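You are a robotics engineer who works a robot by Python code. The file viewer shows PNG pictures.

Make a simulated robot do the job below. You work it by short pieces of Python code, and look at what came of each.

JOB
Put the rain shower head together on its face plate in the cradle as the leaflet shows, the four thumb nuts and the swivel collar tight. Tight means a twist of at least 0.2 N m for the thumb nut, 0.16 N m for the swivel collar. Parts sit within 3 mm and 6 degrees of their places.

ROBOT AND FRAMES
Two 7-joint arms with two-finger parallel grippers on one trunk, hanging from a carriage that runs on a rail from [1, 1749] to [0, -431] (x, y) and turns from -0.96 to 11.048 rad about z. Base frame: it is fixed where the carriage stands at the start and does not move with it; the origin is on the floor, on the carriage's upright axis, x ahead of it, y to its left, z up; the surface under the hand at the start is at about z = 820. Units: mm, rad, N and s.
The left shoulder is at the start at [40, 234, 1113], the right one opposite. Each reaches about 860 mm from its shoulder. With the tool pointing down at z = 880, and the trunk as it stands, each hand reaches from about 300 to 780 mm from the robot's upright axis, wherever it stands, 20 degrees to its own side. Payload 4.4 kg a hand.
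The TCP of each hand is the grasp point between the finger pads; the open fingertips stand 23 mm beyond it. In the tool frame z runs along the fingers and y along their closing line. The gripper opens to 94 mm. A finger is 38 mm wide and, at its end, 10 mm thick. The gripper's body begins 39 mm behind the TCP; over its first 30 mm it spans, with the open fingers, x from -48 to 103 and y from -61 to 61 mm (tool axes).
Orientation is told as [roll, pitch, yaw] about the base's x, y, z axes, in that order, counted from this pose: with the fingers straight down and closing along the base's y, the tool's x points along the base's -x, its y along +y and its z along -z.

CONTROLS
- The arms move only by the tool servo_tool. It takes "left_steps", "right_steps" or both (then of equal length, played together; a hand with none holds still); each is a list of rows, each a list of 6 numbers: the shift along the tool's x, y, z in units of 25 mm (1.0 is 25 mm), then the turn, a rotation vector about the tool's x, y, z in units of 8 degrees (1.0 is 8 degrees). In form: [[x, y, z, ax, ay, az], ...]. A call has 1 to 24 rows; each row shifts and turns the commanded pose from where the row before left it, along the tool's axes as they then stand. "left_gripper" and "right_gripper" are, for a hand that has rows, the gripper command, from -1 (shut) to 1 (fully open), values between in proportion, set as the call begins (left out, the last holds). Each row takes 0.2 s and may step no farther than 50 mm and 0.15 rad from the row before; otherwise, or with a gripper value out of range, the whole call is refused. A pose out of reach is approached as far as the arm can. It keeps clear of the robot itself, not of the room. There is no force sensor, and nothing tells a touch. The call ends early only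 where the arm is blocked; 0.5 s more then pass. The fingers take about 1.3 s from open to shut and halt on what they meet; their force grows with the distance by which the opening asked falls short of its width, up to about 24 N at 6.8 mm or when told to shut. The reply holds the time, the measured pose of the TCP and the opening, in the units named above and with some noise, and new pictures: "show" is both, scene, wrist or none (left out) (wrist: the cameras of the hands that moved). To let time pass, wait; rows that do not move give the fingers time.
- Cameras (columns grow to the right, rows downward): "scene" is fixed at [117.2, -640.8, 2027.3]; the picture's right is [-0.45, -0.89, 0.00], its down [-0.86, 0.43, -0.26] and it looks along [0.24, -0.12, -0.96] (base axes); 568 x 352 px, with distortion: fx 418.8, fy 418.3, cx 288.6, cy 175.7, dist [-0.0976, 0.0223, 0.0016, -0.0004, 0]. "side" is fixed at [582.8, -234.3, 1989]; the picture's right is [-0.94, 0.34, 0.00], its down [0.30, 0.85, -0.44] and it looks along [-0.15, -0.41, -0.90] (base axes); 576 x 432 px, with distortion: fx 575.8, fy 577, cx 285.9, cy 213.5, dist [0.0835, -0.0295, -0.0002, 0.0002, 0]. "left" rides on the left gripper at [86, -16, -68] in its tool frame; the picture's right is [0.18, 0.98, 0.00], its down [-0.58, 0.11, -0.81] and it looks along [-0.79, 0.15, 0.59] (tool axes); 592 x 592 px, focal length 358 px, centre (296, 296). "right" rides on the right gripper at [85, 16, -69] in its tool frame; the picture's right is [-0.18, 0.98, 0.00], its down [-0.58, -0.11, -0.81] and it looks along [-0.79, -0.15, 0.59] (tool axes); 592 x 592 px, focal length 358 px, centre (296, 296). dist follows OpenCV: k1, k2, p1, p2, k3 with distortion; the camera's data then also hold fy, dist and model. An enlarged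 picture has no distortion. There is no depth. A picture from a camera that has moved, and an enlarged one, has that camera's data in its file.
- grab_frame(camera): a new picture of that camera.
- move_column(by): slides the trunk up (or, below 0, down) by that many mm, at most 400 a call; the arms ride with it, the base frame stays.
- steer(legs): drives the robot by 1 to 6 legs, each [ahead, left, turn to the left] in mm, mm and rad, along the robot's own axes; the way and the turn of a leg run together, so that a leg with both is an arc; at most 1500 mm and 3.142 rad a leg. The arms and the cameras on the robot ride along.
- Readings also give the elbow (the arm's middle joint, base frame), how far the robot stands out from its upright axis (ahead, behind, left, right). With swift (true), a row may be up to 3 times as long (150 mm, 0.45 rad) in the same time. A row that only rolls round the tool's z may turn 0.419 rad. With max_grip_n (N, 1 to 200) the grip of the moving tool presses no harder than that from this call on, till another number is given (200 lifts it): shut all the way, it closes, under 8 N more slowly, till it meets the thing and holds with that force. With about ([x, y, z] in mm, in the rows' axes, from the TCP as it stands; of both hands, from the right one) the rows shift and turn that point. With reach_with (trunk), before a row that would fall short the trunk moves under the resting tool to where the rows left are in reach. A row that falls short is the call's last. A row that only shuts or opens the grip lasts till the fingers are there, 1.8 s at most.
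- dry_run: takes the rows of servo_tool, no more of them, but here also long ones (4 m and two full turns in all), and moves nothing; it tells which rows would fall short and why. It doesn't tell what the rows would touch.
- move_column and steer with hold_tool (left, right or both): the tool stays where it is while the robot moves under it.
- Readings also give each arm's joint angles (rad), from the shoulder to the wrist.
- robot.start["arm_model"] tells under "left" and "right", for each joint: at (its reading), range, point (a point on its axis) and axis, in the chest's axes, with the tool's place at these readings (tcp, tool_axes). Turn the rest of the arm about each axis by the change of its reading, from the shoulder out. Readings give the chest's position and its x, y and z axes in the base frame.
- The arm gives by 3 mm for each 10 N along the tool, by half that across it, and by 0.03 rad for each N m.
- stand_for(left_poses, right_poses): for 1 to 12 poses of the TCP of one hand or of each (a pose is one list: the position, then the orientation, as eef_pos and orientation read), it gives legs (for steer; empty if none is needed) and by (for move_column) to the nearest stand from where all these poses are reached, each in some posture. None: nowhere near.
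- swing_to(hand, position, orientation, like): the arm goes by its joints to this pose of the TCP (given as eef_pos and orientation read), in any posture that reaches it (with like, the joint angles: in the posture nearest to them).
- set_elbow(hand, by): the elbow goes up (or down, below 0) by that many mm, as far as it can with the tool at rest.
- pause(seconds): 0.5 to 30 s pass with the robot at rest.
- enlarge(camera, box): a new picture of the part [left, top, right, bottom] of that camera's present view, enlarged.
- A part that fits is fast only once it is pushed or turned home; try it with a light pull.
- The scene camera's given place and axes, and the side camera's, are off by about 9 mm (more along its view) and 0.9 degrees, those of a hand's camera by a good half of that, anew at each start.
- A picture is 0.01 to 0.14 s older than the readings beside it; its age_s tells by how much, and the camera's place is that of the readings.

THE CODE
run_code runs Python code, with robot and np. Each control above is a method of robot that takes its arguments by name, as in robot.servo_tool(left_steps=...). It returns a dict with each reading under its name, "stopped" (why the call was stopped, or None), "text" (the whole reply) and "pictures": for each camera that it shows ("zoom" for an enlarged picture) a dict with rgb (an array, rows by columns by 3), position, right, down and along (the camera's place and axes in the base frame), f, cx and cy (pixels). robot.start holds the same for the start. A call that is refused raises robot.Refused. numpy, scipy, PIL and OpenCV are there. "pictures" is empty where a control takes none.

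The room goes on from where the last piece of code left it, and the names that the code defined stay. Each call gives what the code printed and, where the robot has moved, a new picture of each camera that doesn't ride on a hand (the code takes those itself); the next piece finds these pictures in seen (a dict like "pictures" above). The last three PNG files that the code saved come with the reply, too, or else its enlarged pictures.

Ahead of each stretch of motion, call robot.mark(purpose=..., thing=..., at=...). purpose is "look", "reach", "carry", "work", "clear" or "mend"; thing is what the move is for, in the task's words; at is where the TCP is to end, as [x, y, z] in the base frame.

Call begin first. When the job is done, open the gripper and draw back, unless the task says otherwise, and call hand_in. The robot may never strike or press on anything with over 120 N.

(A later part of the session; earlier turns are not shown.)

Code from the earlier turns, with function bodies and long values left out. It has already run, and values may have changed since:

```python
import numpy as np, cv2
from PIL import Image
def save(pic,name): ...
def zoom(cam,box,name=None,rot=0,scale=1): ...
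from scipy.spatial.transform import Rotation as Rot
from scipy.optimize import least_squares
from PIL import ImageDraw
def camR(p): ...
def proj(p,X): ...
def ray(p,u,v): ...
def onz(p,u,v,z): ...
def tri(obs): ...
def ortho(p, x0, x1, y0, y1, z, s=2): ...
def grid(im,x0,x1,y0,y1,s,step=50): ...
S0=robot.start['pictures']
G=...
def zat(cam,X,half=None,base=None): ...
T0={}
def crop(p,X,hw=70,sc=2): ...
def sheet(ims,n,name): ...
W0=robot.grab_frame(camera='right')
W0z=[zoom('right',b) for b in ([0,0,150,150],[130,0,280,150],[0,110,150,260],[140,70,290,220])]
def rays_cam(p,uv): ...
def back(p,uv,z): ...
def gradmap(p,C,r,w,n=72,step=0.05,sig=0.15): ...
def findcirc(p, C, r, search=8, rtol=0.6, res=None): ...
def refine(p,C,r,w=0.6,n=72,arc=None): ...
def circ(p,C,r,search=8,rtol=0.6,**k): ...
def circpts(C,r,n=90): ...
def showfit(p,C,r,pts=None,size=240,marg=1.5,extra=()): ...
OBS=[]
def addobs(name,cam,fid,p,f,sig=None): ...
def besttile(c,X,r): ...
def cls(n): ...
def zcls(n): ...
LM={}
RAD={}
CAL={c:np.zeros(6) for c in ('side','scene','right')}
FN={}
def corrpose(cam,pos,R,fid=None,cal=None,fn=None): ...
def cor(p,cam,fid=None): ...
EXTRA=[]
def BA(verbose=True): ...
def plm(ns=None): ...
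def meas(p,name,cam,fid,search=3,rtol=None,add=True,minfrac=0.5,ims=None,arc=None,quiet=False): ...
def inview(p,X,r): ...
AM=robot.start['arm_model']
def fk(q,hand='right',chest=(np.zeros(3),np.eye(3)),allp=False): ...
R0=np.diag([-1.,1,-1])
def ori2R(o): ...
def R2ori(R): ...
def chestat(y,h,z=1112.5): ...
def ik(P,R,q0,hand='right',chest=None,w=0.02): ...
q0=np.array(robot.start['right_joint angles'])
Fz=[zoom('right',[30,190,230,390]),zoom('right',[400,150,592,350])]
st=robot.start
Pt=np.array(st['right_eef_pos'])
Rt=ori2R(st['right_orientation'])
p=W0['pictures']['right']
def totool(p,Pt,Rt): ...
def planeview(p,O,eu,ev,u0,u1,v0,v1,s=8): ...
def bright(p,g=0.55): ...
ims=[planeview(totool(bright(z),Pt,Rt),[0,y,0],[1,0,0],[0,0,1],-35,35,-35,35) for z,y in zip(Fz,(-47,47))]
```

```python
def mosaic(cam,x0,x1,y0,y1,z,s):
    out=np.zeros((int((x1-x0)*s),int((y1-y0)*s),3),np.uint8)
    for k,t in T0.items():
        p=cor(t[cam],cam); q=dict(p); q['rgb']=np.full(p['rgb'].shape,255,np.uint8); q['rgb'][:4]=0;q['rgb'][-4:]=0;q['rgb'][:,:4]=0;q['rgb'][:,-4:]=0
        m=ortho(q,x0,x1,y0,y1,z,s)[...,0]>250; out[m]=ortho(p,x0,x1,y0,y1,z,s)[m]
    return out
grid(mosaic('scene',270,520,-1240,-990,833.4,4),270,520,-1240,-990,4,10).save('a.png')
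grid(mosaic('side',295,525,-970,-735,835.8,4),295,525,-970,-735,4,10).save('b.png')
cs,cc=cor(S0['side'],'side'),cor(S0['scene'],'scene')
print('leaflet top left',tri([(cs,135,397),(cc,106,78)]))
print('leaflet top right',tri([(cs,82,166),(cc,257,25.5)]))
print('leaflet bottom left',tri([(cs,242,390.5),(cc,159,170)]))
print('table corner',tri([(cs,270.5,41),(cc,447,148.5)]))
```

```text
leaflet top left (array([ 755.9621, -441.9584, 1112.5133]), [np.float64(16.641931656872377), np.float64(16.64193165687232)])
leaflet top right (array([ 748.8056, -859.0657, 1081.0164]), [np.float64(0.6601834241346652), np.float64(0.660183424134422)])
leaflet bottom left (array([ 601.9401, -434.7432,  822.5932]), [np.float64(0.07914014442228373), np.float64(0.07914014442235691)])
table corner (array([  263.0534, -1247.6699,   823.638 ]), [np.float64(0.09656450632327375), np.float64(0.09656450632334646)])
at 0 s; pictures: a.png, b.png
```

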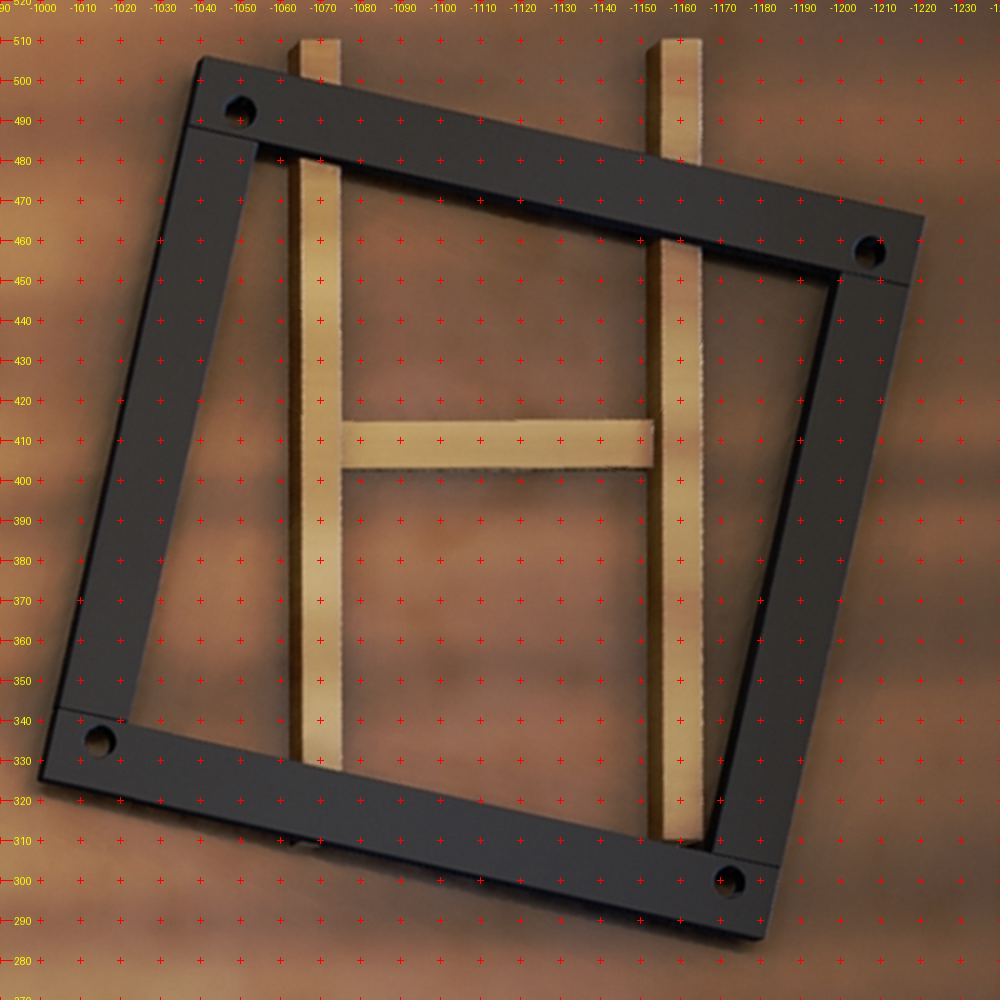

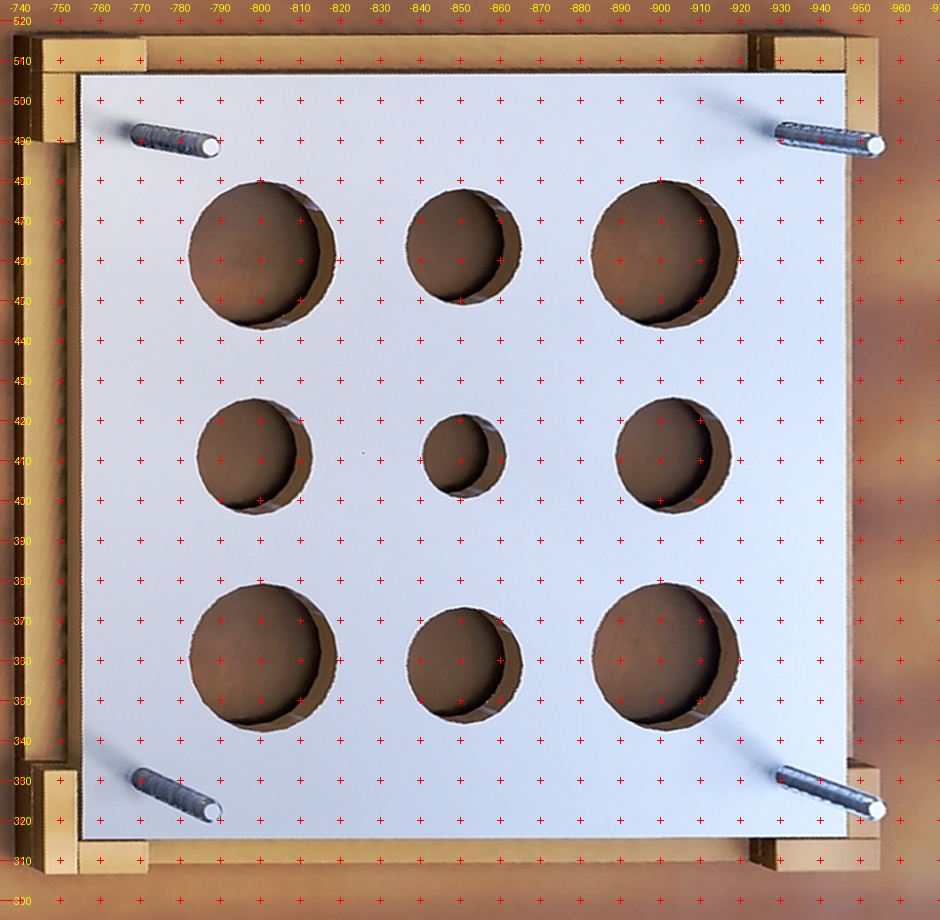

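```python
LOG=[]
def keep(r):
    global last
    last=r; LOG.append({k:v for k,v in r.items() if k not in('pictures','text')})
    return r
def brief(r):
    print('t',r['time'],'stop',r['stopped'],'pos',r['right_eef_pos'],'ori',r['right_orientation'],'w',r['right_grip_width'],'q',r['right_joint angles'],'elb',r['right_elbow'])
robot.mark(purpose='reach',thing='white centre nozzle',at=[357,-820,1150])
r=keep(robot.move_column(by=160,hold_tool='both')); print(r['text'])
r=keep(robot.steer(legs=[[0,-425,0]],hold_tool='left')); print(r['text'])
r=robot.grab_frame(camera='right'); W1=r['pictures']['right']; save(W1,'a.png')
```

```text
time: 3.1
left_eef_pos: [448.9, -24.4, 1117.1]
left_orientation: [0.001, -0.001, 0.001]
left_grip_width: 94.0
left_joint angles: [1.365, 0.229, -1.304, 1.808, 1.422, -1.827, 1.532]
left_elbow: [404.3, 289.7, 1202.8]
right_eef_pos: [357.5, -389.0, 1150.4]
right_orientation: [-0.002, -0.001, 0.002]
right_grip_width: 94.1
right_joint angles: [1.709, 1.459, -1.576, 2.269, 1.667, -1.662, 0.813]
right_elbow: [110.4, -602.4, 1278.5]
trunk travel left (down, up): [-410.0, 360.0]
robot x, y, heading: [-0.4, -0.7, 0.0]
stands out: [498.0, 94.0, 352.0, 674.0]
chest position: [-0.3, -0.5, 1270.5]
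chest axes: [[1.0, 0.0, 0.0], [0.0, 1.0, 0.0], [0.0, 0.0, 1.0]]
time: 11.8
left_eef_pos: [447.7, -14.3, 1118.9]
left_orientation: [0.001, -0.001, -0.001]
left_grip_width: 94.0
left_joint angles: [1.197, 1.25, -1.101, 1.972, 1.508, -1.719, 0.689]
left_elbow: [180.6, 165.6, 1237.3]
right_eef_pos: [357.2, -805.0, 1150.7]
right_orientation: [-0.002, -0.001, 0.0]
right_grip_width: 94.1
right_joint angles: [1.702, 1.461, -1.581, 2.271, 1.658, -1.653, 0.813]
right_elbow: [111.9, -1020.8, 1282.1]
trunk travel left (down, up): [-412.0, 358.0]
robot x, y, heading: [-2.6, -418.4, 0.001]
stands out: [502.0, 94.0, 657.0, 674.0]
chest position: [-0.0, -415.3, 1274.6]
chest axes: [[1.0, -0.0008, -0.0001], [0.0008, 1.0, -0.0003], [0.0001, 0.0003, 1.0]]
at 12 s; pictures: scene, side, a.png
```

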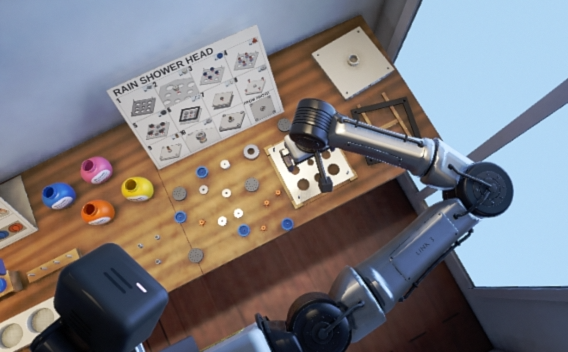

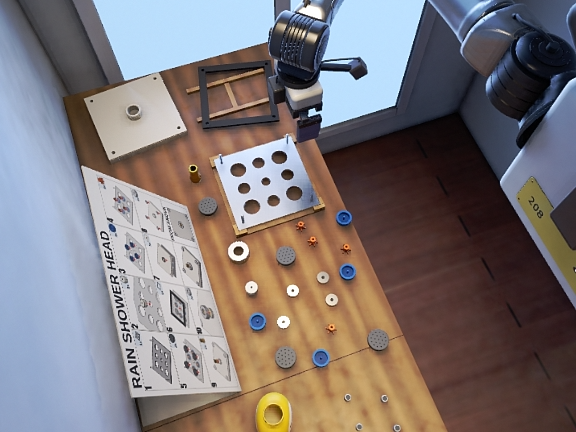

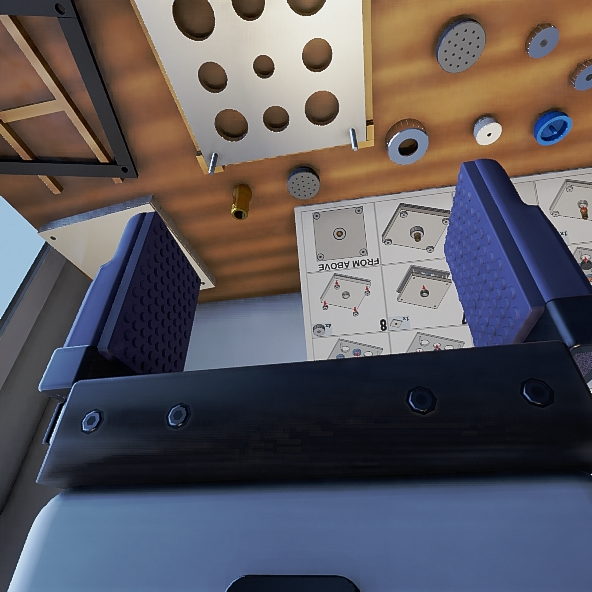

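```python
FID=[1]; CTS=[]
def wframe():
    r=robot.grab_frame(camera='right'); return r['pictures']['right']
def wzoom(base,X,hw=50,fid=None):
    u,v=proj(cor(base,'right',fid),X); u=np.clip(u,hw,592-hw); v=np.clip(v,hw,592-hw)
    return zoom('right',[round(u)-hw,round(v)-hw,round(u)+hw,round(v)+hw])
def camtool(r,p):
    Pt=np.array(r['right_eef_pos']); Rt=ori2R(r['right_orientation']); return Rt.T@(p['position']-Pt),Rt.T@camR(p)
CTS.append(camtool(robot.start,W0['pictures']['right'])); CTS.append(camtool(last,W1)); print(CTS[-1])
W1z=[zoom('right',b) for b in ([160,0,350,190],[380,0,592,212],[190,110,340,260],[20,0,200,180])]
ims=[]
for n in ['H10','H11','H12','H20','H21','H22','g2','g3','n1','n2','b1','white','collar','swivel','gkA','gkC']:
    p=max(W1z,key=lambda p:inview(cor(p,'right'),LM[n],RAD[cls(n)]))
    meas(p,n,'right',1,search=3 if n[0]!='g' or n[1]=='k' else 2.5,ims=ims)
sheet(ims,8,'a.png')
# the fourth grey disc is now in the open
T0['g4']={c:zat(c,G['g4']) for c in ['side','scene']}
LM['g4']=np.array([316,-435,LM['g1'][2]])
for c in ('side','scene'):
    f=circ(cor(T0['g4'][c],c),LM['g4'],21,search=6); print(f['C']); LM['g4']=f['C']; meas(T0['g4'][c],'g4',c,0,search=1.5)
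```

```text
(array([ 88.1314,  16.5626, -68.7214]), array([[-0.1827, -0.582 , -0.7924],
       [ 0.9831, -0.1076, -0.1477],
       [ 0.0007, -0.806 ,  0.5919]]))
H10 right 1 d [-3.91  2.58] dr -0.03 frac 1.0
H11 right 1 d [-3.94  2.53] dr -0.01 frac 1.0
H12 right 1 d [-4.03  2.47] dr 0.0 frac 1.0
H20 right 1 d [-4.02  2.65] dr -0.05 frac 1.0
H21 right 1 d [-4.06  2.62] dr -0.02 frac 1.0
H22 right 1 d [-4.11  2.52] dr -0.03 frac 1.0
g2 right 1 d [3.33 1.67] dr 0.02 frac 1.0
g3 right 1 d [3.22 2.43] dr 0.0 frac 1.0
n1 right 1 d [-4.59  1.53] dr -0.13 frac 0.46
n2 right 1 d [-4.32  1.89] dr -0.08 frac 0.97
b1 right 1 d [-4.83  1.67] dr -0.08 frac 1.0
white right 1 d [-3.99  2.84] dr -0.86 frac 0.69
collar right 1 d [-4.43  2.33] dr -0.01 frac 1.0
swivel right 1 d [-4.07  2.93] dr -0.01 frac 1.0
gkA right 1 d [-3.52  2.64] dr -0.01 frac 0.9
gkC right 1 d [-3.6   2.33] dr 0.03 frac 0.97
[ 315.8566 -433.9813  837.6493]
g4 side 0 d [0.07 0.44] dr 0.03 frac 1.0
[ 315.8368 -434.1137  837.6493]
g4 scene 0 d [-0.    0.55] dr -0.04 frac 1.0
at 12 s; pictures: a.png
```

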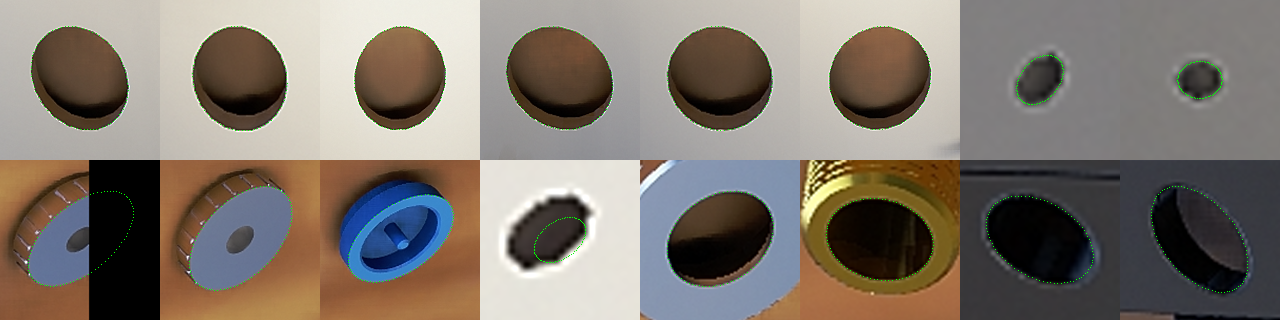

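```python
print(W1['position'])
r=keep(robot.pause(seconds=0.5)); print(r['text']); p=wframe(); print(p['position'],camtool(r,p))
```

```text
[ 269.  -788.3 1219.3]
time: 12.3
left_eef_pos: [447.8, -13.8, 1119.1]
left_orientation: [0.001, -0.001, 0.001]
left_grip_width: 94.0
left_joint angles: [1.197, 1.25, -1.101, 1.972, 1.508, -1.719, 0.689]
left_elbow: [180.6, 165.6, 1237.3]
right_eef_pos: [357.3, -804.5, 1150.5]
right_orientation: [-0.002, -0.001, 0.0]
right_grip_width: 94.1
right_joint angles: [1.702, 1.461, -1.581, 2.271, 1.658, -1.653, 0.813]
right_elbow: [111.9, -1020.8, 1282.1]
trunk travel left (down, up): [-412.0, 358.0]
robot x, y, heading: [-2.6, -418.3, 0.001]
stands out: [502.0, 94.0, 657.0, 674.0]
chest position: [0.1, -414.9, 1274.6]
chest axes: [[1.0, -0.0008, 0.0], [0.0008, 1.0, 0.0], [0.0, 0.0, 1.0]]
[ 269.  -787.8 1219.2] (array([ 88.2313,  16.5624, -68.8215]), array([[-0.1827, -0.5819, -0.7924],
       [ 0.9831, -0.1078, -0.1475],
       [ 0.0005, -0.806 ,  0.5919]]))
at 12 s; pictures: scene, side
```

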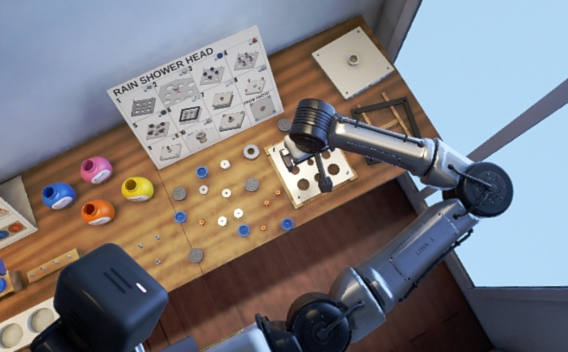

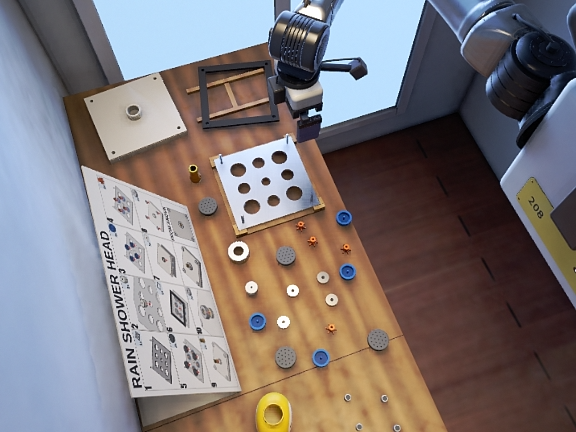

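```python
CT=np.array([85.5,16,-69.]); CR=Rot.from_matrix([c[1] for c in CTS]).mean().as_matrix()
FR={}
def regframe(fid,r,p):
    FR[fid]=dict(P=np.array(r['right_eef_pos']),R=ori2R(r['right_orientation']),gpos=np.array(p['position']),gR=camR(p),w=r['right_grip_width'],q=np.array(r['right_joint angles']))
def nom(p,fid):
    f=FR[fid]; R=f['R']@CR; q=dict(p); q.update(position=f['P']+f['R']@CT,right=R[:,0],down=R[:,1],along=R[:,2],fid=fid); return q
regframe(0,robot.start,W0['pictures']['right']); regframe(1,last,p)
for o in OBS:
    if o['cam']=='right': f=FR[o['fid']]; o['pos']=f['P']+f['R']@CT; o['R']=f['R']@CR
OBS[:]=[o for o in OBS if not(o['fid']==1 and o['name'] in('g2','g3','white'))]
W1z=[nom(z,1) for z in W1z]; W0z=[nom(z,0) for z in W0z]
def toolcam(p,cal=None):
    d=CAL['right'] if cal is None else cal
    R=CR@Rot.from_rotvec(d[3:]).as_matrix(); q=dict(p); q.update(position=CT+CR@d[:3],right=R[:,0],down=R[:,1],along=R[:,2]); return q
# pad edges at high zoom
Pz=[zoom('right',[125,200,225,300]),zoom('right',[90,280,210,400]),zoom('right',[420,150,540,270]),zoom('right',[440,240,560,360])]
sheet([bright(z)['rgb'] for z in Pz],2,'a.png')
```

```text
at 12 s; pictures: a.png
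```

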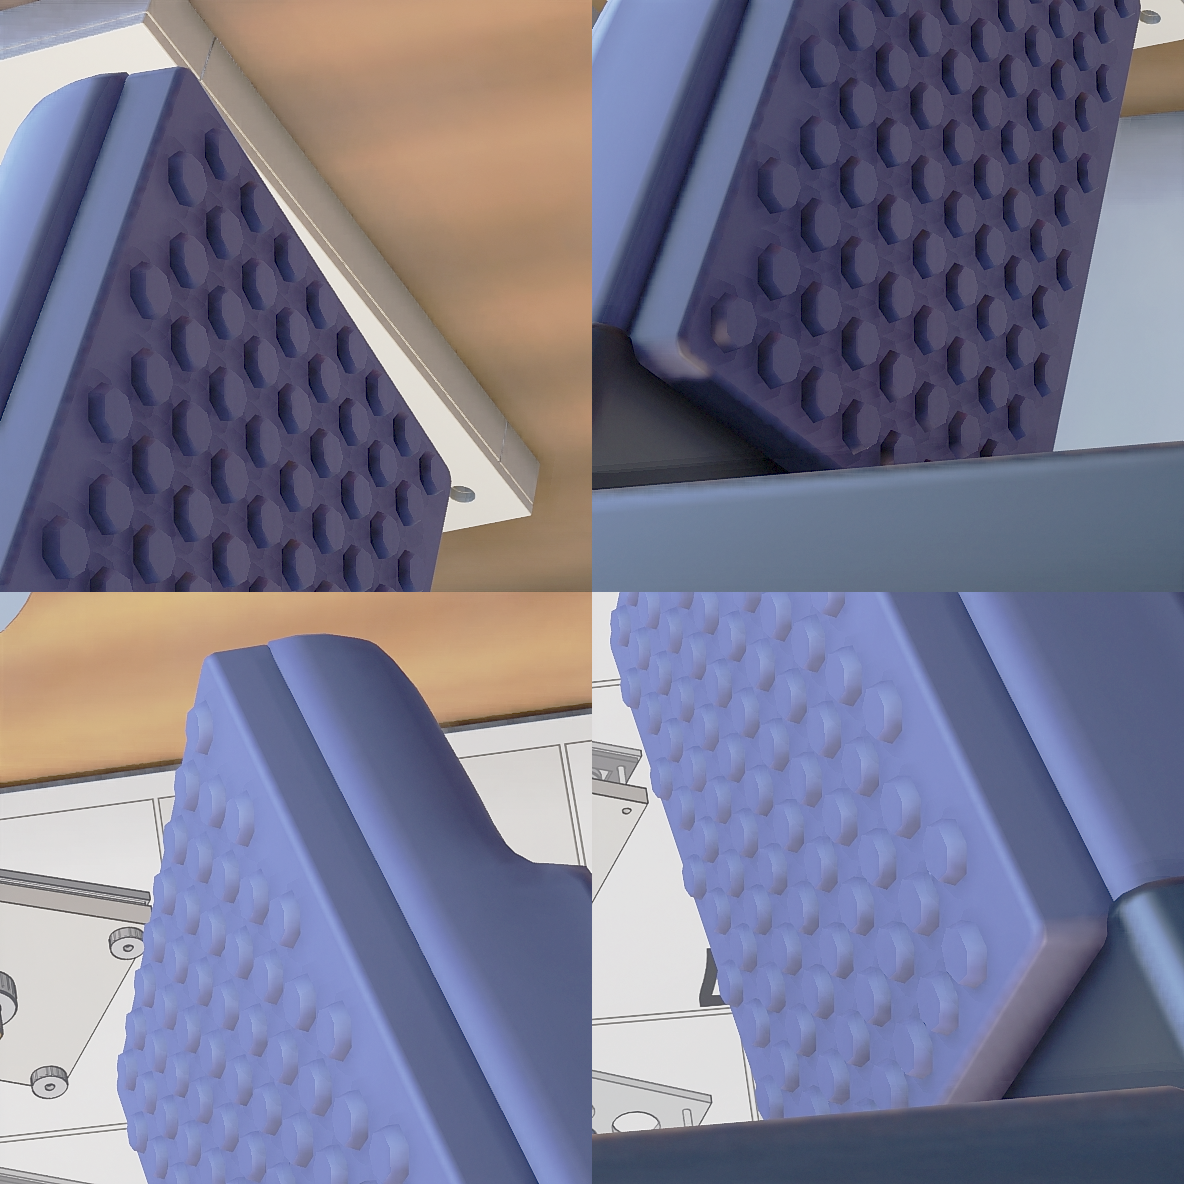

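```python
def padres(x):
    cal=x[:6]; Y,hw,zt,z0=x[6:]
    e=[]
    for i,(u,v),X in [(0,(188,61),(hw,-Y,zt)),(0,(452,473),(-hw,-Y,zt)),(1,(87,345),(hw,-Y,z0)),(2,(205,60),(hw,Y,zt)),(2,(121,493),(-hw,Y,zt)),(3,(453,346),(hw,Y,z0))]:
        p=toolcam(Pz[i],cal); e+=list(np.cross(np.array(X)-p['position'],ray(p,u,v))/0.2)
    for i,(u,v),X in [(1,(462,448),(-hw,-Y,0))]:
        p=toolcam(Pz[i],cal); n=np.cross(ray(p,u,v),[0,0,1]); e.append((np.array(X)-p['position'])@n/np.linalg.norm(n)/0.2)
    return np.r_[e,(Y-47.8)/.5,(hw-19)/.3,(zt-23)/.3,cal[:3]/5,cal[3:]/0.01]
s=least_squares(padres,np.r_[np.zeros(6),47.8,19,23,-29]); cov=np.linalg.inv(s.jac.T@s.jac)
print(s.x,np.sqrt(np.diag(cov)),s.fun.round(1)); print(CT+CR@s.x[:3])
PADM=s.x[:6].copy(); PADL=np.linalg.cholesky(np.linalg.inv(cov[:6,:6])).T
EXTRA[:]=[lambda cal,lm: PADL@(cal['right']-PADM)]
SIGP=(0.7,0.0012)
s=BA(); print(FN, CT+CR@CAL['right'][:3])
for n in ['g2','g3','white']:
    p=max(W1z,key=lambda p:inview(cor(p,'right'),LM[n],RAD[cls(n)])); meas(p,n,'right',1,search=2)
s=BA(); plm(['H11','white','n1','b4','hub'])
```

```text
[ -4.0787  -0.0204  -1.3345  -0.0003  -0.0046   0.0004  48.0234  18.7449  23.0028 -28.7495] [0.5086 0.7186 1.1177 0.0048 0.0038 0.0016 0.4198 0.1836 0.2995 0.6266] [ 0.  -0.2 -0.1  0.3  0.2  0.5 -0.2  0.4  0.3  0.7 -0.3  0.6 -0.5  0.1 -0.6 -0.3 -0.3 -0.2 -0.6  0.4 -0.9  0.  -0.8 -0.  -0.3 -0.  -0.5  0. ]
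[ 87.3193  12.1903 -69.7703]
side [-0.3568  2.7615  8.5582 -0.0021  0.0007  0.0019] +- [1.6885 1.3833 2.2621 0.001  0.0013 0.0015] rms 0.035163304043495526
scene [ 0.1343 -2.1595  3.2836 -0.0091 -0.0066  0.0093] +- [1.8381 1.4479 2.1932 0.0011 0.0015 0.0016] rms 0.06327012135760693
right [-4.4172  0.1122 -1.4874  0.0004 -0.0021  0.0008] +- [0.2244 0.3656 1.0402 0.0014 0.0016 0.0011] rms 0.0318217770808913
sd lm xy [1.1885 0.9435] z 1.3935802989509853
worst [('H10', 'scene', 0, np.float64(0.1)), ('n4', 'scene', 0, np.float64(0.09)), ('hub', 'scene', 0, np.float64(0.11)), ('b2', 'scene', 0, np.float64(0.09)), ('b2', 'side', 0, np.float64(0.06))]
{0: array([-0.1413,  0.1482, -0.0834,  0.0003,  0.0001, -0.0006]), 1: array([ 0.0868, -0.1409,  0.1792,  0.0001, -0.0001,  0.0007])} [ 87.4257  11.8657 -69.9676]
g2 right 1 d [ 0.04 -0.01] dr 0.01 frac 1.0
g3 right 1 d [0.03 0.04] dr -0.0 frac 1.0
white right 1 d [ 0.   -0.01] dr -0.03 frac 1.0
side [-0.4074  2.7507  8.5983 -0.0021  0.0008  0.0019] +- [1.669  1.347  2.2511 0.001  0.0012 0.0015] rms 0.035062730614658325
scene [ 0.165  -2.2332  3.3172 -0.0091 -0.0067  0.0093] +- [1.8138 1.4281 2.1818 0.0011 0.0015 0.0016] rms 0.06354824710966527
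right [-4.4245  0.1176 -1.4913  0.0004 -0.0021  0.0008] +- [0.2226 0.3606 1.0401 0.0013 0.0016 0.0011] rms 0.029869347811284343
sd lm xy [1.1747 0.9327] z 1.3863128007916414
worst [('H10', 'scene', 0, np.float64(0.1)), ('n4', 'scene', 0, np.float64(0.09)), ('g3', 'scene', 0, np.float64(0.1)), ('b2', 'scene', 0, np.float64(0.09)), ('hub', 'scene', 0, np.float64(0.11))]
H11 [ 409.56 -851.18  838.05] 10.41
white [ 519.4  -622.77  842.81] 2.24
n1 [ 480.62 -534.47  832.82] 12.53
b4 [ 277.76 -707.25  839.81] 17.0
hub [  644.34 -1128.12   856.04] 13.47
at 12 s; pictures: none, as the robot has not moved
```

```python
from scipy.spatial.transform import Slerp
def Ryaw(y): return Rot.from_euler('z',y).as_matrix()@R0
def cur(): return np.array(last['right_eef_pos'],float),ori2R(last['right_orientation'])
def gw(w): return float(np.clip(w/47-1,-1,1))
def plan(wps,start=None,v=45,w=0.135,rad=40,vend=None,acc=18):
    P0,Ra=start or cur(); Ps=[P0]+[np.array(p,float) for p,_ in wps]
    # dense polyline with rounded corners; u = waypoint index parameter
    pts=[Ps[0]]; us=[0.]
    for i in range(1,len(Ps)):
        if i<len(Ps)-1:
            a,b,c=Ps[i-1],Ps[i],Ps[i+1]; la,lb=np.linalg.norm(b-a),np.linalg.norm(c-b)
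            ra=min(rad,la*0.5); rb=min(rad,lb*0.5); A=b+(a-b)*ra/max(la,1e-6); B=b+(c-b)*rb/max(lb,1e-6)
            for t in np.linspace(0,1,21): pts.append((1-t)**2*A+2*t*(1-t)*b+t*t*B); us.append(i-(1-t)**2*ra/max(la,1e-6)+t*t*rb/max(lb,1e-6))
        else: pts.append(Ps[i]); us.append(float(i))
    pts=np.array(pts); us=np.maximum.accumulate(np.array(us))+np.arange(len(us))*1e-9; us[-1]=len(Ps)-1
    uu=np.linspace(0,len(Ps)-1,1200); PP=np.stack([np.interp(uu,us,pts[:,k]) for k in range(3)],1)
    Rs=[Ra]+[r for _,r in wps]
    sl=Slerp(np.arange(len(Ps)),Rot.from_matrix(Rs)); RR=sl(uu)
    dl=np.linalg.norm(np.diff(PP,axis=0),axis=1); da=(RR[:-1].inv()*RR[1:]).magnitude()
    ds=np.maximum(np.maximum(dl,da*v/w),1e-9); s=np.r_[0,np.cumsum(ds)]; L=s[-1]
    v0=min(v,8); ve=vend or v0
    sp=np.minimum(v,np.minimum(np.sqrt(v0**2+2*acc*s),np.sqrt(ve**2+2*acc*0.6*(L-s))))
    t=np.r_[0,np.cumsum(ds/(0.5*(sp[1:]+sp[:-1])))]; n=max(1,int(np.ceil(t[-1])))
    ut=np.interp(np.linspace(0,t[-1],n+1),t,uu); ut[-1]=len(Ps)-1
    return [(np.array([np.interp(u,uu,PP[:,k]) for k in range(3)]),sl(u).as_matrix()) for u in ut]
def torows(poses):
    rows=[]
    for (p,r),(p2,r2) in zip(poses[:-1],poses[1:]):
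        rows.append([float(x) for x in np.r_[r.T@(p2-p)/25,Rot.from_matrix(r.T@r2).as_rotvec()/np.radians(8)]])
    return rows
def run(rows,grip=None,force=None,**k):
    for i in range(0,len(rows),24):
        a=dict(right_steps=rows[i:i+24],**k)
        if grip is not None and i==0: a['right_gripper']=grip
        if force is not None and i==0: a['max_grip_n']=force
        r=keep(robot.servo_tool(**a))
        if r['stopped']: print('STOPPED',r['stopped']); break
    return r
def go(wps,width=None,force=None,dry=False,quiet=False,**k):
    rows=torows(plan(wps,**k))
    if dry: print(len(rows),robot.dry_run(right_steps=rows[:24])['text']); return
    r=run(rows,None if width is None else gw(width),force)
    if not quiet: print(len(rows),'rows; err',(cur()[0]-wps[-1][0]).round(2),Rot.from_matrix(cur()[1]@wps[-1][1].T).as_rotvec().round(4)); brief(r)
    return r
def snap():
    FID[0]+=1; p=wframe(); regframe(FID[0],last,p); return nom(p,FID[0])
def zm(base,X,hw=50):
    return nom(wzoom(base,X,hw,base['fid']),base['fid'])
def cw(p): return cor(p,'right',p['fid'])
tgt=[LM['white'][0],LM['white'][1],915]
go([(tgt,Ryaw(0))],dry=True)
robot.mark(purpose='reach',thing='white centre nozzle',at=[519,-623,856])
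go([([tgt[0]-10,tgt[1]-10,985],Ryaw(0)),(tgt,Ryaw(0))],width=46)
W=snap(); save(W,'a.png'); print(camtool(last,dict(W,position=FR[FID[0]]['gpos'],right=FR[FID[0]]['gR'][:,0],down=FR[FID[0]]['gR'][:,1],along=FR[FID[0]]['gR'][:,2])))
```

```text
10 every row is in reach
11 rows; err [-1.3   0.87  0.1 ] [ 0.    -0.001  0.   ]
t 15.0 stop None pos [518.1, -621.9, 915.1] ori [0.0, -0.001, 0.0] w 45.9 q [1.302, 0.698, -1.752, 1.663, 1.319, -1.244, 1.025] elb [333.7, -869.4, 1191.5]
(array([ 85.9324,  15.    , -67.686 ]), array([[-0.1837, -0.5827, -0.7916],
       [ 0.983 , -0.1078, -0.1487],
       [ 0.0013, -0.8055,  0.5926]]))
at 15 s; pictures: scene, side, a.png
```

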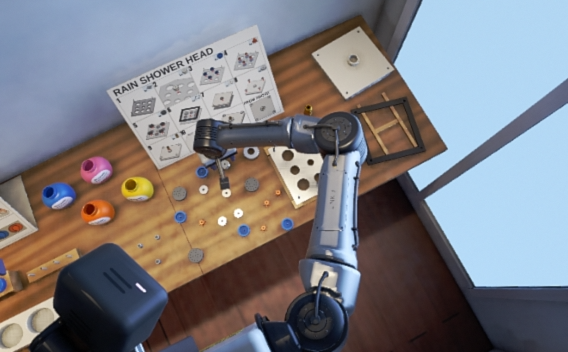

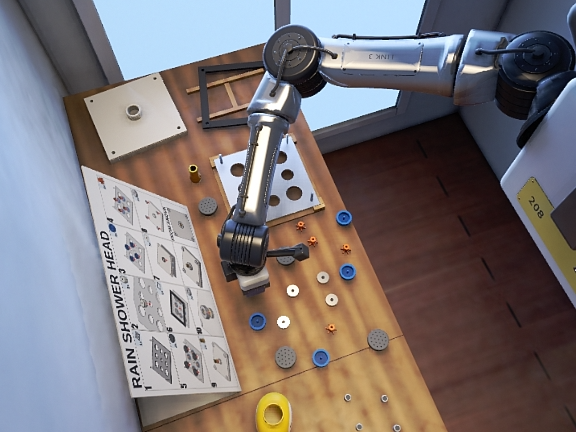

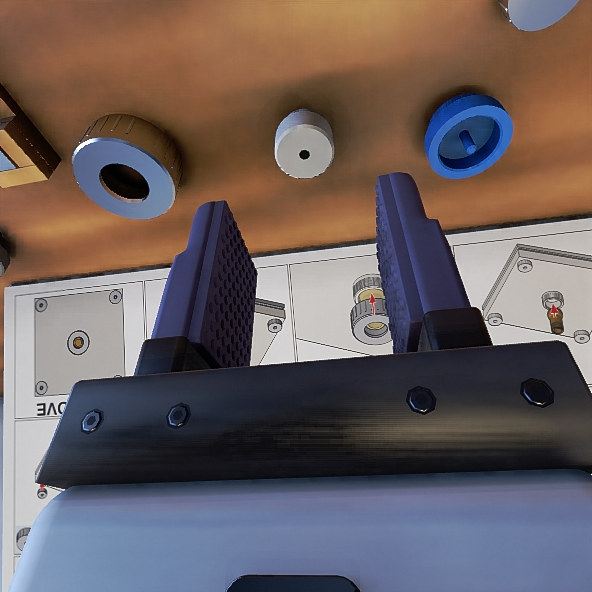

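```python
ims=[]; Z={}
for n in ['white','b1','collar']:
    Z[n]=zm(W,LM[n],55 if n!='collar' else 65); meas(Z[n],n,'right',W['fid'],search=3,ims=ims)
s=BA(); print(FN); plm(['white','H11','b1','collar'])
def given_vs(fid):
    f=FR[fid]; pos,R=corrpose('right',f['P']+f['R']@CT,f['R']@CR,fid); pos2,R2=corrpose('right',f['gpos'],f['gR'])
    return (pos-pos2).round(2),Rot.from_matrix(R@R2.T).as_rotvec().round(4)
for f in FR: print(f,given_vs(f))
sheet([Z[n]['rgb'] for n in Z],3,'a.png')
```

```text
white right 2 d [-0.07 -0.25] dr 0.08 frac 0.96
b1 right 2 d [0.04 0.27] dr 0.09 frac 0.99
collar right 2 d [-0.13 -0.72] dr 0.12 frac 1.0
side [-0.1048  2.495   9.7439 -0.0021  0.0009  0.002 ] +- [1.5808 1.3048 1.9036 0.001  0.0012 0.0014] rms 0.03497489440251722
scene [ 0.0297 -2.0804  4.2307 -0.0092 -0.0066  0.0095] +- [1.8066 1.4042 1.9418 0.0011 0.0015 0.0015] rms 0.06350141567504078
right [-4.4024  0.133  -1.505   0.0005 -0.0022  0.0008] +- [0.2148 0.359  1.04   0.0013 0.0015 0.0011] rms 0.02931898643921314
sd lm xy [1.0187 0.7322] z 1.1164065365280402
worst [('H10', 'scene', 0, np.float64(0.1)), ('n4', 'scene', 0, np.float64(0.09)), ('g3', 'scene', 0, np.float64(0.1)), ('hub', 'scene', 0, np.float64(0.11)), ('H12', 'scene', 0, np.float64(0.09))]
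{0: array([-0.1986, -0.1469,  0.076 ,  0.0003,  0.0001, -0.0008]), 1: array([-0.0786,  0.0572,  0.3842,  0.0003, -0.0001,  0.0006]), 2: array([ 0.2291,  0.1018, -0.3511, -0.0002,  0.    ,  0.0002])}
white [ 518.87 -622.82  843.56] 2.26
H11 [ 409.14 -850.86  838.82] 10.39
b1 [ 529.56 -552.18  840.61] 16.97
collar [ 519.4  -709.36  841.69] 11.1
0 (array([0.51, 0.02, 0.16]), array([-0.0009,  0.001 ,  0.0003]))
1 (array([ 2.65, -0.5 ,  0.56]), array([ 0.0012, -0.0009, -0.0005]))
2 (array([0.66, 1.1 , 0.95]), array([ 0.0014, -0.0018,  0.0001]))
at 15 s; pictures: a.png
```

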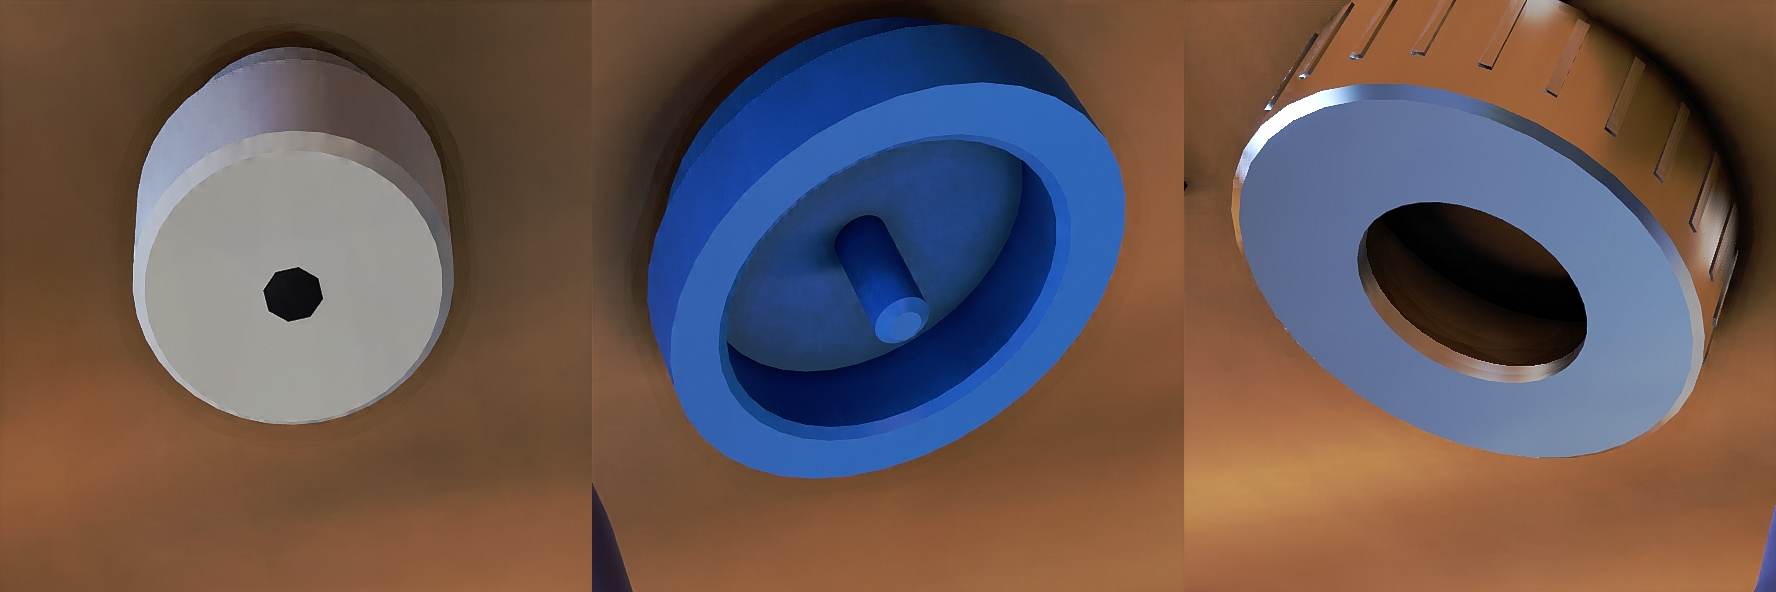

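```python
def z_at_r(p,C,u,v,r,near=True):
    d=ray(p,u,v); o=p['position'][:2]-C[:2]; a=d[:2]@d[:2]; b=2*o@d[:2]; c=o@o-r*r; D=b*b-4*a*c
    if D<0: return np.nan
    t=(-b+(-1 if near else 1)*np.sqrt(D))/(2*a); return p['position'][2]+t*d[2]
def on_axis(p,C,u,v):
    d=ray(p,u,v); o=p['position'][:2]-C[:2]; t=-(o@d[:2])/(d[:2]@d[:2]); X=p['position']+t*d
    return round(X[2],2),round(np.linalg.norm(X[:2]-C[:2]),2)
p=cw(Z['white']); C=LM['white']
print('white r',on_axis(p,C,133,270),on_axis(p,C,453,260),'head bottom',z_at_r(p,C,300,59,13.2),'chamfer',z_at_r(p,C,300,131,13.2),'stem bottom',z_at_r(p,C,295,47,10))
p=cw(Z['b1']); C=LM['b1']
print('pin top',on_axis(p,C,905-592,325),'pin r',on_axis(p,C,855-592,285),on_axis(p,C,905-592,260),'pin base',z_at_r(p,C,848-592,219,2.0))
print('rim inner',np.linalg.norm(onz(p,1070-592,200,C[2])[:2]-C[:2]),np.linalg.norm(onz(p,720-592,350,C[2])[:2]-C[:2]),'floor',z_at_r(p,C,900-592,345,12.3,False),z_at_r(p,C,800-592,371,12.3,False))
print('head bottom',z_at_r(p,C,790-592,73,17),'stem bottom',z_at_r(p,C,790-592,50,14))
p=cw(Z['collar']); C=LM['collar']
print('collar r',on_axis(p,C,1231-1184,200),on_axis(p,C,1720-1184,300),'lip',z_at_r(p,C,1450-1184,352,11.1,False),z_at_r(p,C,1445-1184,364,11.1,False))
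```

```text
white r (np.float64(842.26), np.float64(12.99)) (np.float64(842.55), np.float64(12.95)) head bottom 832.187770398735 chamfer 843.0166806432311 stem bottom 823.7749359151676
pin top (np.float64(844.48), np.float64(0.04)) pin r (np.float64(836.77), np.float64(1.78)) (np.float64(837.42), np.float64(2.08)) pin base 831.2739781529689
rim inner 13.38856062169263 13.076347354656583 floor 831.4658231630812 831.6586571579564
head bottom 831.663134150974 stem bottom 824.0383926493519
collar r (np.float64(848.49), np.float64(21.69)) (np.float64(827.82), np.float64(22.7)) lip 839.3487223699308 841.3501938031245
at 15 s; pictures: none, as the robot has not moved
```

```python
def grip(width,force=None,n=1):
    r=run([[0]*6]*n,-1.0 if width is None else gw(width),force); print('grip',r['right_grip_width'],r['right_eef_pos'],r['time']); return r
C=LM['white']
go([([C[0],C[1],858],Ryaw(0))])
grip(None,15)
Wg=snap(); Zg=zm(Wg,C,70); f=meas(Zg,'white','right',Wg['fid'],add=False); save(Zg,'a.png')
```

```text
4 rows; err [-0.67  0.32  1.9 ] [ 0.    -0.002  0.   ]
t 16.2 stop None pos [518.2, -622.5, 859.9] ori [0.0, -0.002, 0.0] w 45.9 q [1.23, 0.656, -1.791, 1.564, 1.278, -1.152, 1.002] elb [336.4, -853.7, 1161.3]
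grip 24.6 [518.1, -623.2, 859.5] 17.8
white right 3 d [ 0.16 -0.36] dr 0.05 frac 0.97
at 18 s; pictures: scene, side, a.png
```

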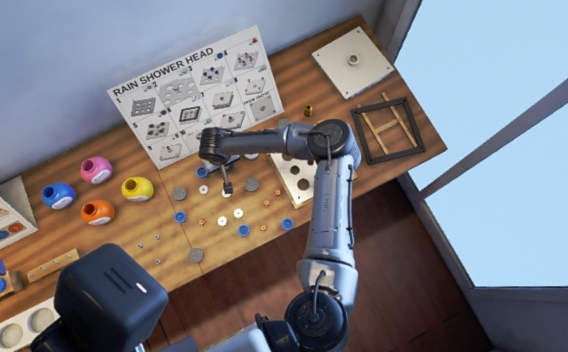

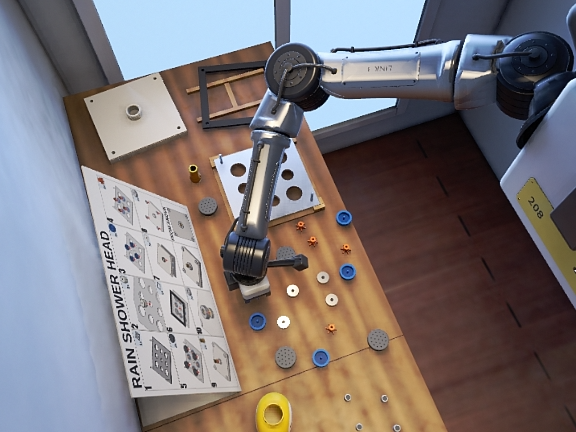

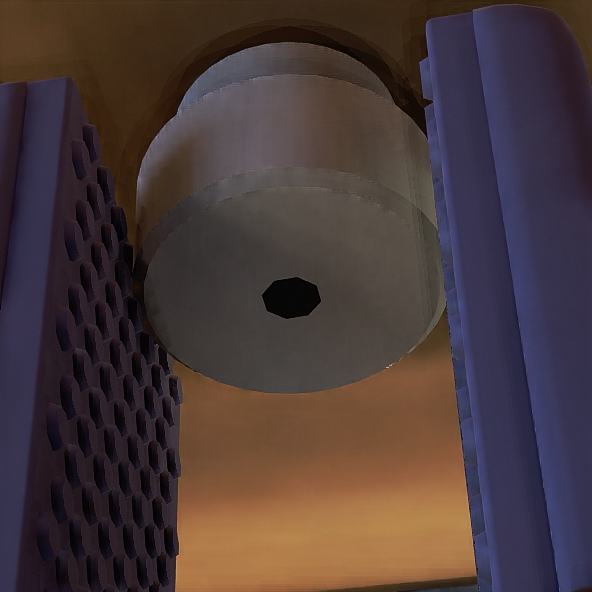

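```python
def inhand_set(f):
    P,R=cur(); return R.T@(f['C']-P)
HT=inhand_set(f); print(HT)
def tcp_for(top,R,ht=None): return np.array(top)-R@(HT if ht is None else ht)
H=LM['H11']; Rz=Ryaw(0)
hov=tcp_for([H[0],H[1],H[2]+19.3+7],Rz)
robot.mark(purpose='carry',thing='white centre nozzle',at=[float(x) for x in tcp_for([H[0],H[1],H[2]+11.4],Rz)])
P,_=cur()
go([([P[0],P[1],945],Rz),([hov[0],hov[1],945],Rz),(hov,Rz)],vend=4)
W=snap(); save(W,'a.png')
```

```text
[-0.8966  0.0183 15.9387]
11 rows; err [ 1.56 -0.02 -0.86] [ 0.003  0.002 -0.001]
t 20.5 stop None pos [409.8, -850.9, 880.2] ori [0.003, 0.002, -0.001] w 24.6 q [1.232, 1.251, -1.847, 1.817, 1.297, -1.028, 0.654] elb [174.2, -993.7, 1219.9]
at 20 s; pictures: scene, side, a.png
```

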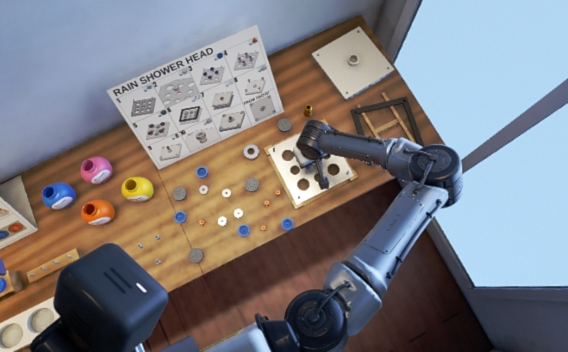

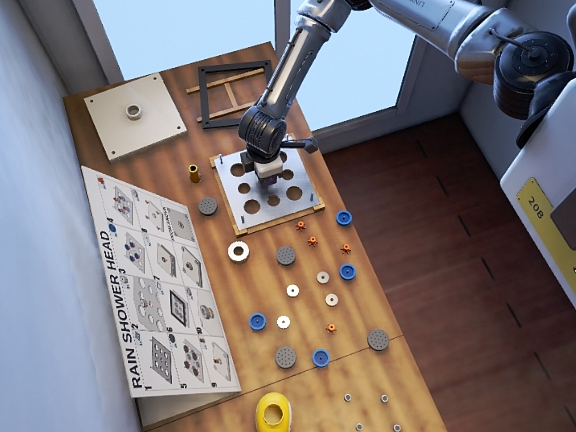

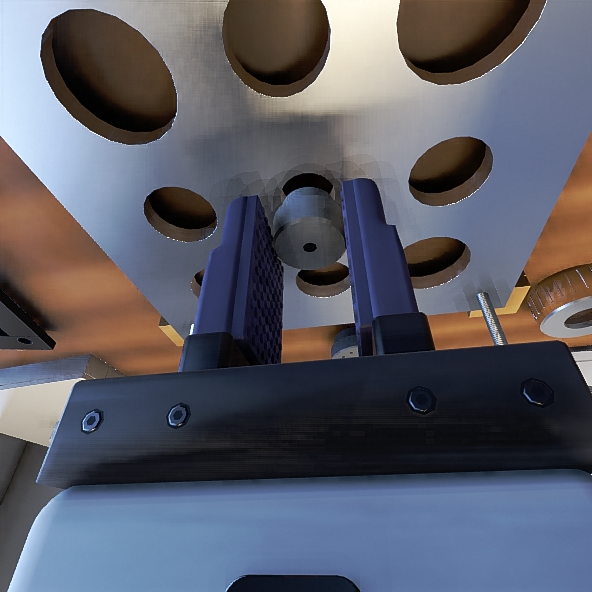

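```python
def meas_set(W,names,search=2.5,hw=None,ims=None,quiet=False):
    out={}
    for n in names:
        r=RAD[cls(n)]; uv=proj(cw(W),circpts(LM[n],r+search,12)); h=hw or int(max(50,np.abs(uv-uv.mean(0)).max()+6))
        z=zm(W,LM[n],h); out[n]=z; meas(z,n,'right',W['fid'],search=search,ims=ims,quiet=quiet)
    return out
def held(W,r,ht,search=1.5,hw=60,ims=None,arc=None):
    q=cw(W); f=FR[W['fid']]; e=FN.get(W['fid'],np.zeros(6))
    Rt=camR(q)@(CR@Rot.from_rotvec(CAL['right'][3:]).as_matrix()).T; Pt=q['position']-Rt@(CT+CR@CAL['right'][:3])
    X=Pt+Rt@ht; z=zm(W,X,hw); ft=circ(cw(z),X,r,search=search,rtol=max(.15,.03*r),w=min(.6,.4*r),arc=arc)
    if ims is not None: ims.append(showfit(cw(z),ft['C'],ft['r'],size=160))
    print('held',ft['C'].round(2),'in tool',(Rt.T@(ft['C']-Pt)).round(2),'dr',round(ft['r']-r,2),'frac',round(ft['frac'],2))
    return ft['C'],Rt.T@(ft['C']-Pt),z,Pt,Rt
ims=[]
meas_set(W,['H00','H10','H12','H01','H02'],ims=ims)
s=BA(); print(FN[W['fid']]); plm(['H11'])
Ch,HT2,z,Pt,Rt=held(W,RAD['white'],HT,ims=ims)
print('offset hole - part',(LM['H11']-Ch).round(2))
sheet(ims,6,'a.png'); save(z,'b.png')
```

```text
H00 right 4 d [0.2  0.31] dr -0.03 frac 0.92
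H10 right 4 d [0.05 0.26] dr -0.02 frac 0.99
H12 right 4 d [ 0.04 -0.11] dr -0.03 frac 0.97
H01 right 4 d [0.27 0.11] dr -0.01 frac 0.69
H02 right 4 d [ 0.29 -0.1 ] dr -0.06 frac 0.44
side [-0.1058  2.4517  9.6124 -0.0022  0.0008  0.0018] +- [1.5614 1.2946 1.7202 0.001  0.0011 0.0013] rms 0.03524301499311099
scene [ 0.1722 -2.1039  4.2153 -0.0092 -0.0068  0.0093] +- [1.7742 1.3743 1.7481 0.001  0.0014 0.0014] rms 0.06424333125449552
right [-4.4452  0.1219 -1.4999  0.0004 -0.0019  0.0007] +- [0.2007 0.3556 1.0398 0.0012 0.0014 0.001 ] rms 0.027766925869363114
sd lm xy [0.9305 0.5868] z 1.0084954416926308
worst [('H10', 'scene', 0, np.float64(0.1)), ('H12', 'scene', 0, np.float64(0.1)), ('n4', 'scene', 0, np.float64(0.09)), ('g3', 'scene', 0, np.float64(0.09)), ('hub', 'scene', 0, np.float64(0.11))]
[-0.201  -0.0697  0.2443  0.      0.      0.0001]
H11 [ 409.31 -850.86  838.66] 10.39
held [ 410.46 -850.89  864.5 ] in tool [-0.9   0.02 15.94] dr 0.05 frac 0.96
offset hole - part [ -1.15   0.03 -25.85]
at 20 s; pictures: a.png, b.png
```

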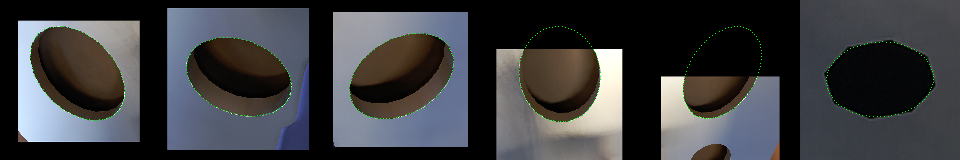

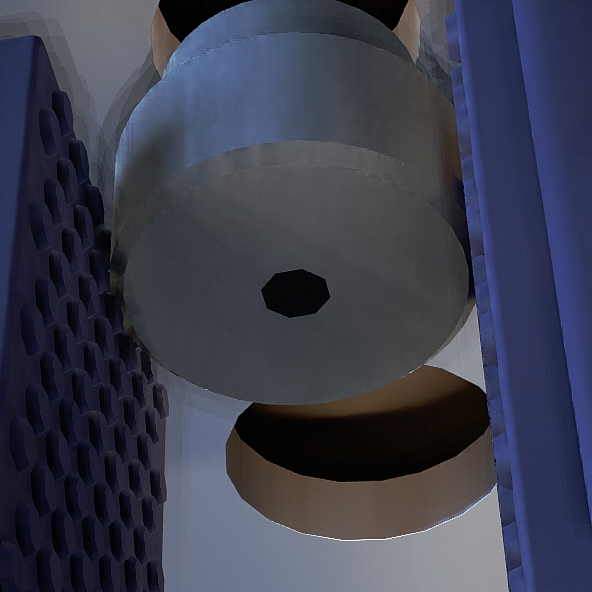

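```python
def rel(d,n=1,rot=None,grip=None,force=None,pad=0,quiet=False,**k):
    P,R=cur(); d=np.array(d,float); rv=np.zeros(3) if rot is None else np.array(rot,float)
    poses=[(P+d*t,Rot.from_rotvec(rv*t).as_matrix()@R) for t in np.linspace(0,1,n+1)]
    r=run(torows(poses)+[[0]*6]*pad,grip,force,**k)
    if not quiet: print('asked',d.round(2),'moved',(cur()[0]-P).round(2),'pos',r['right_eef_pos'],r['right_orientation'],'w',r['right_grip_width'],'t',r['time'])
    return r
rel([-1.15,0.03,-4.5],2,pad=1)
```

```text
asked [-1.15  0.03 -4.5 ] moved [-3.  -0.4 -4.6] pos [406.8, -851.3, 875.6] [0.003, 0.002, -0.001] w 24.6 t 21.2
at 21 s; pictures: scene, side
```

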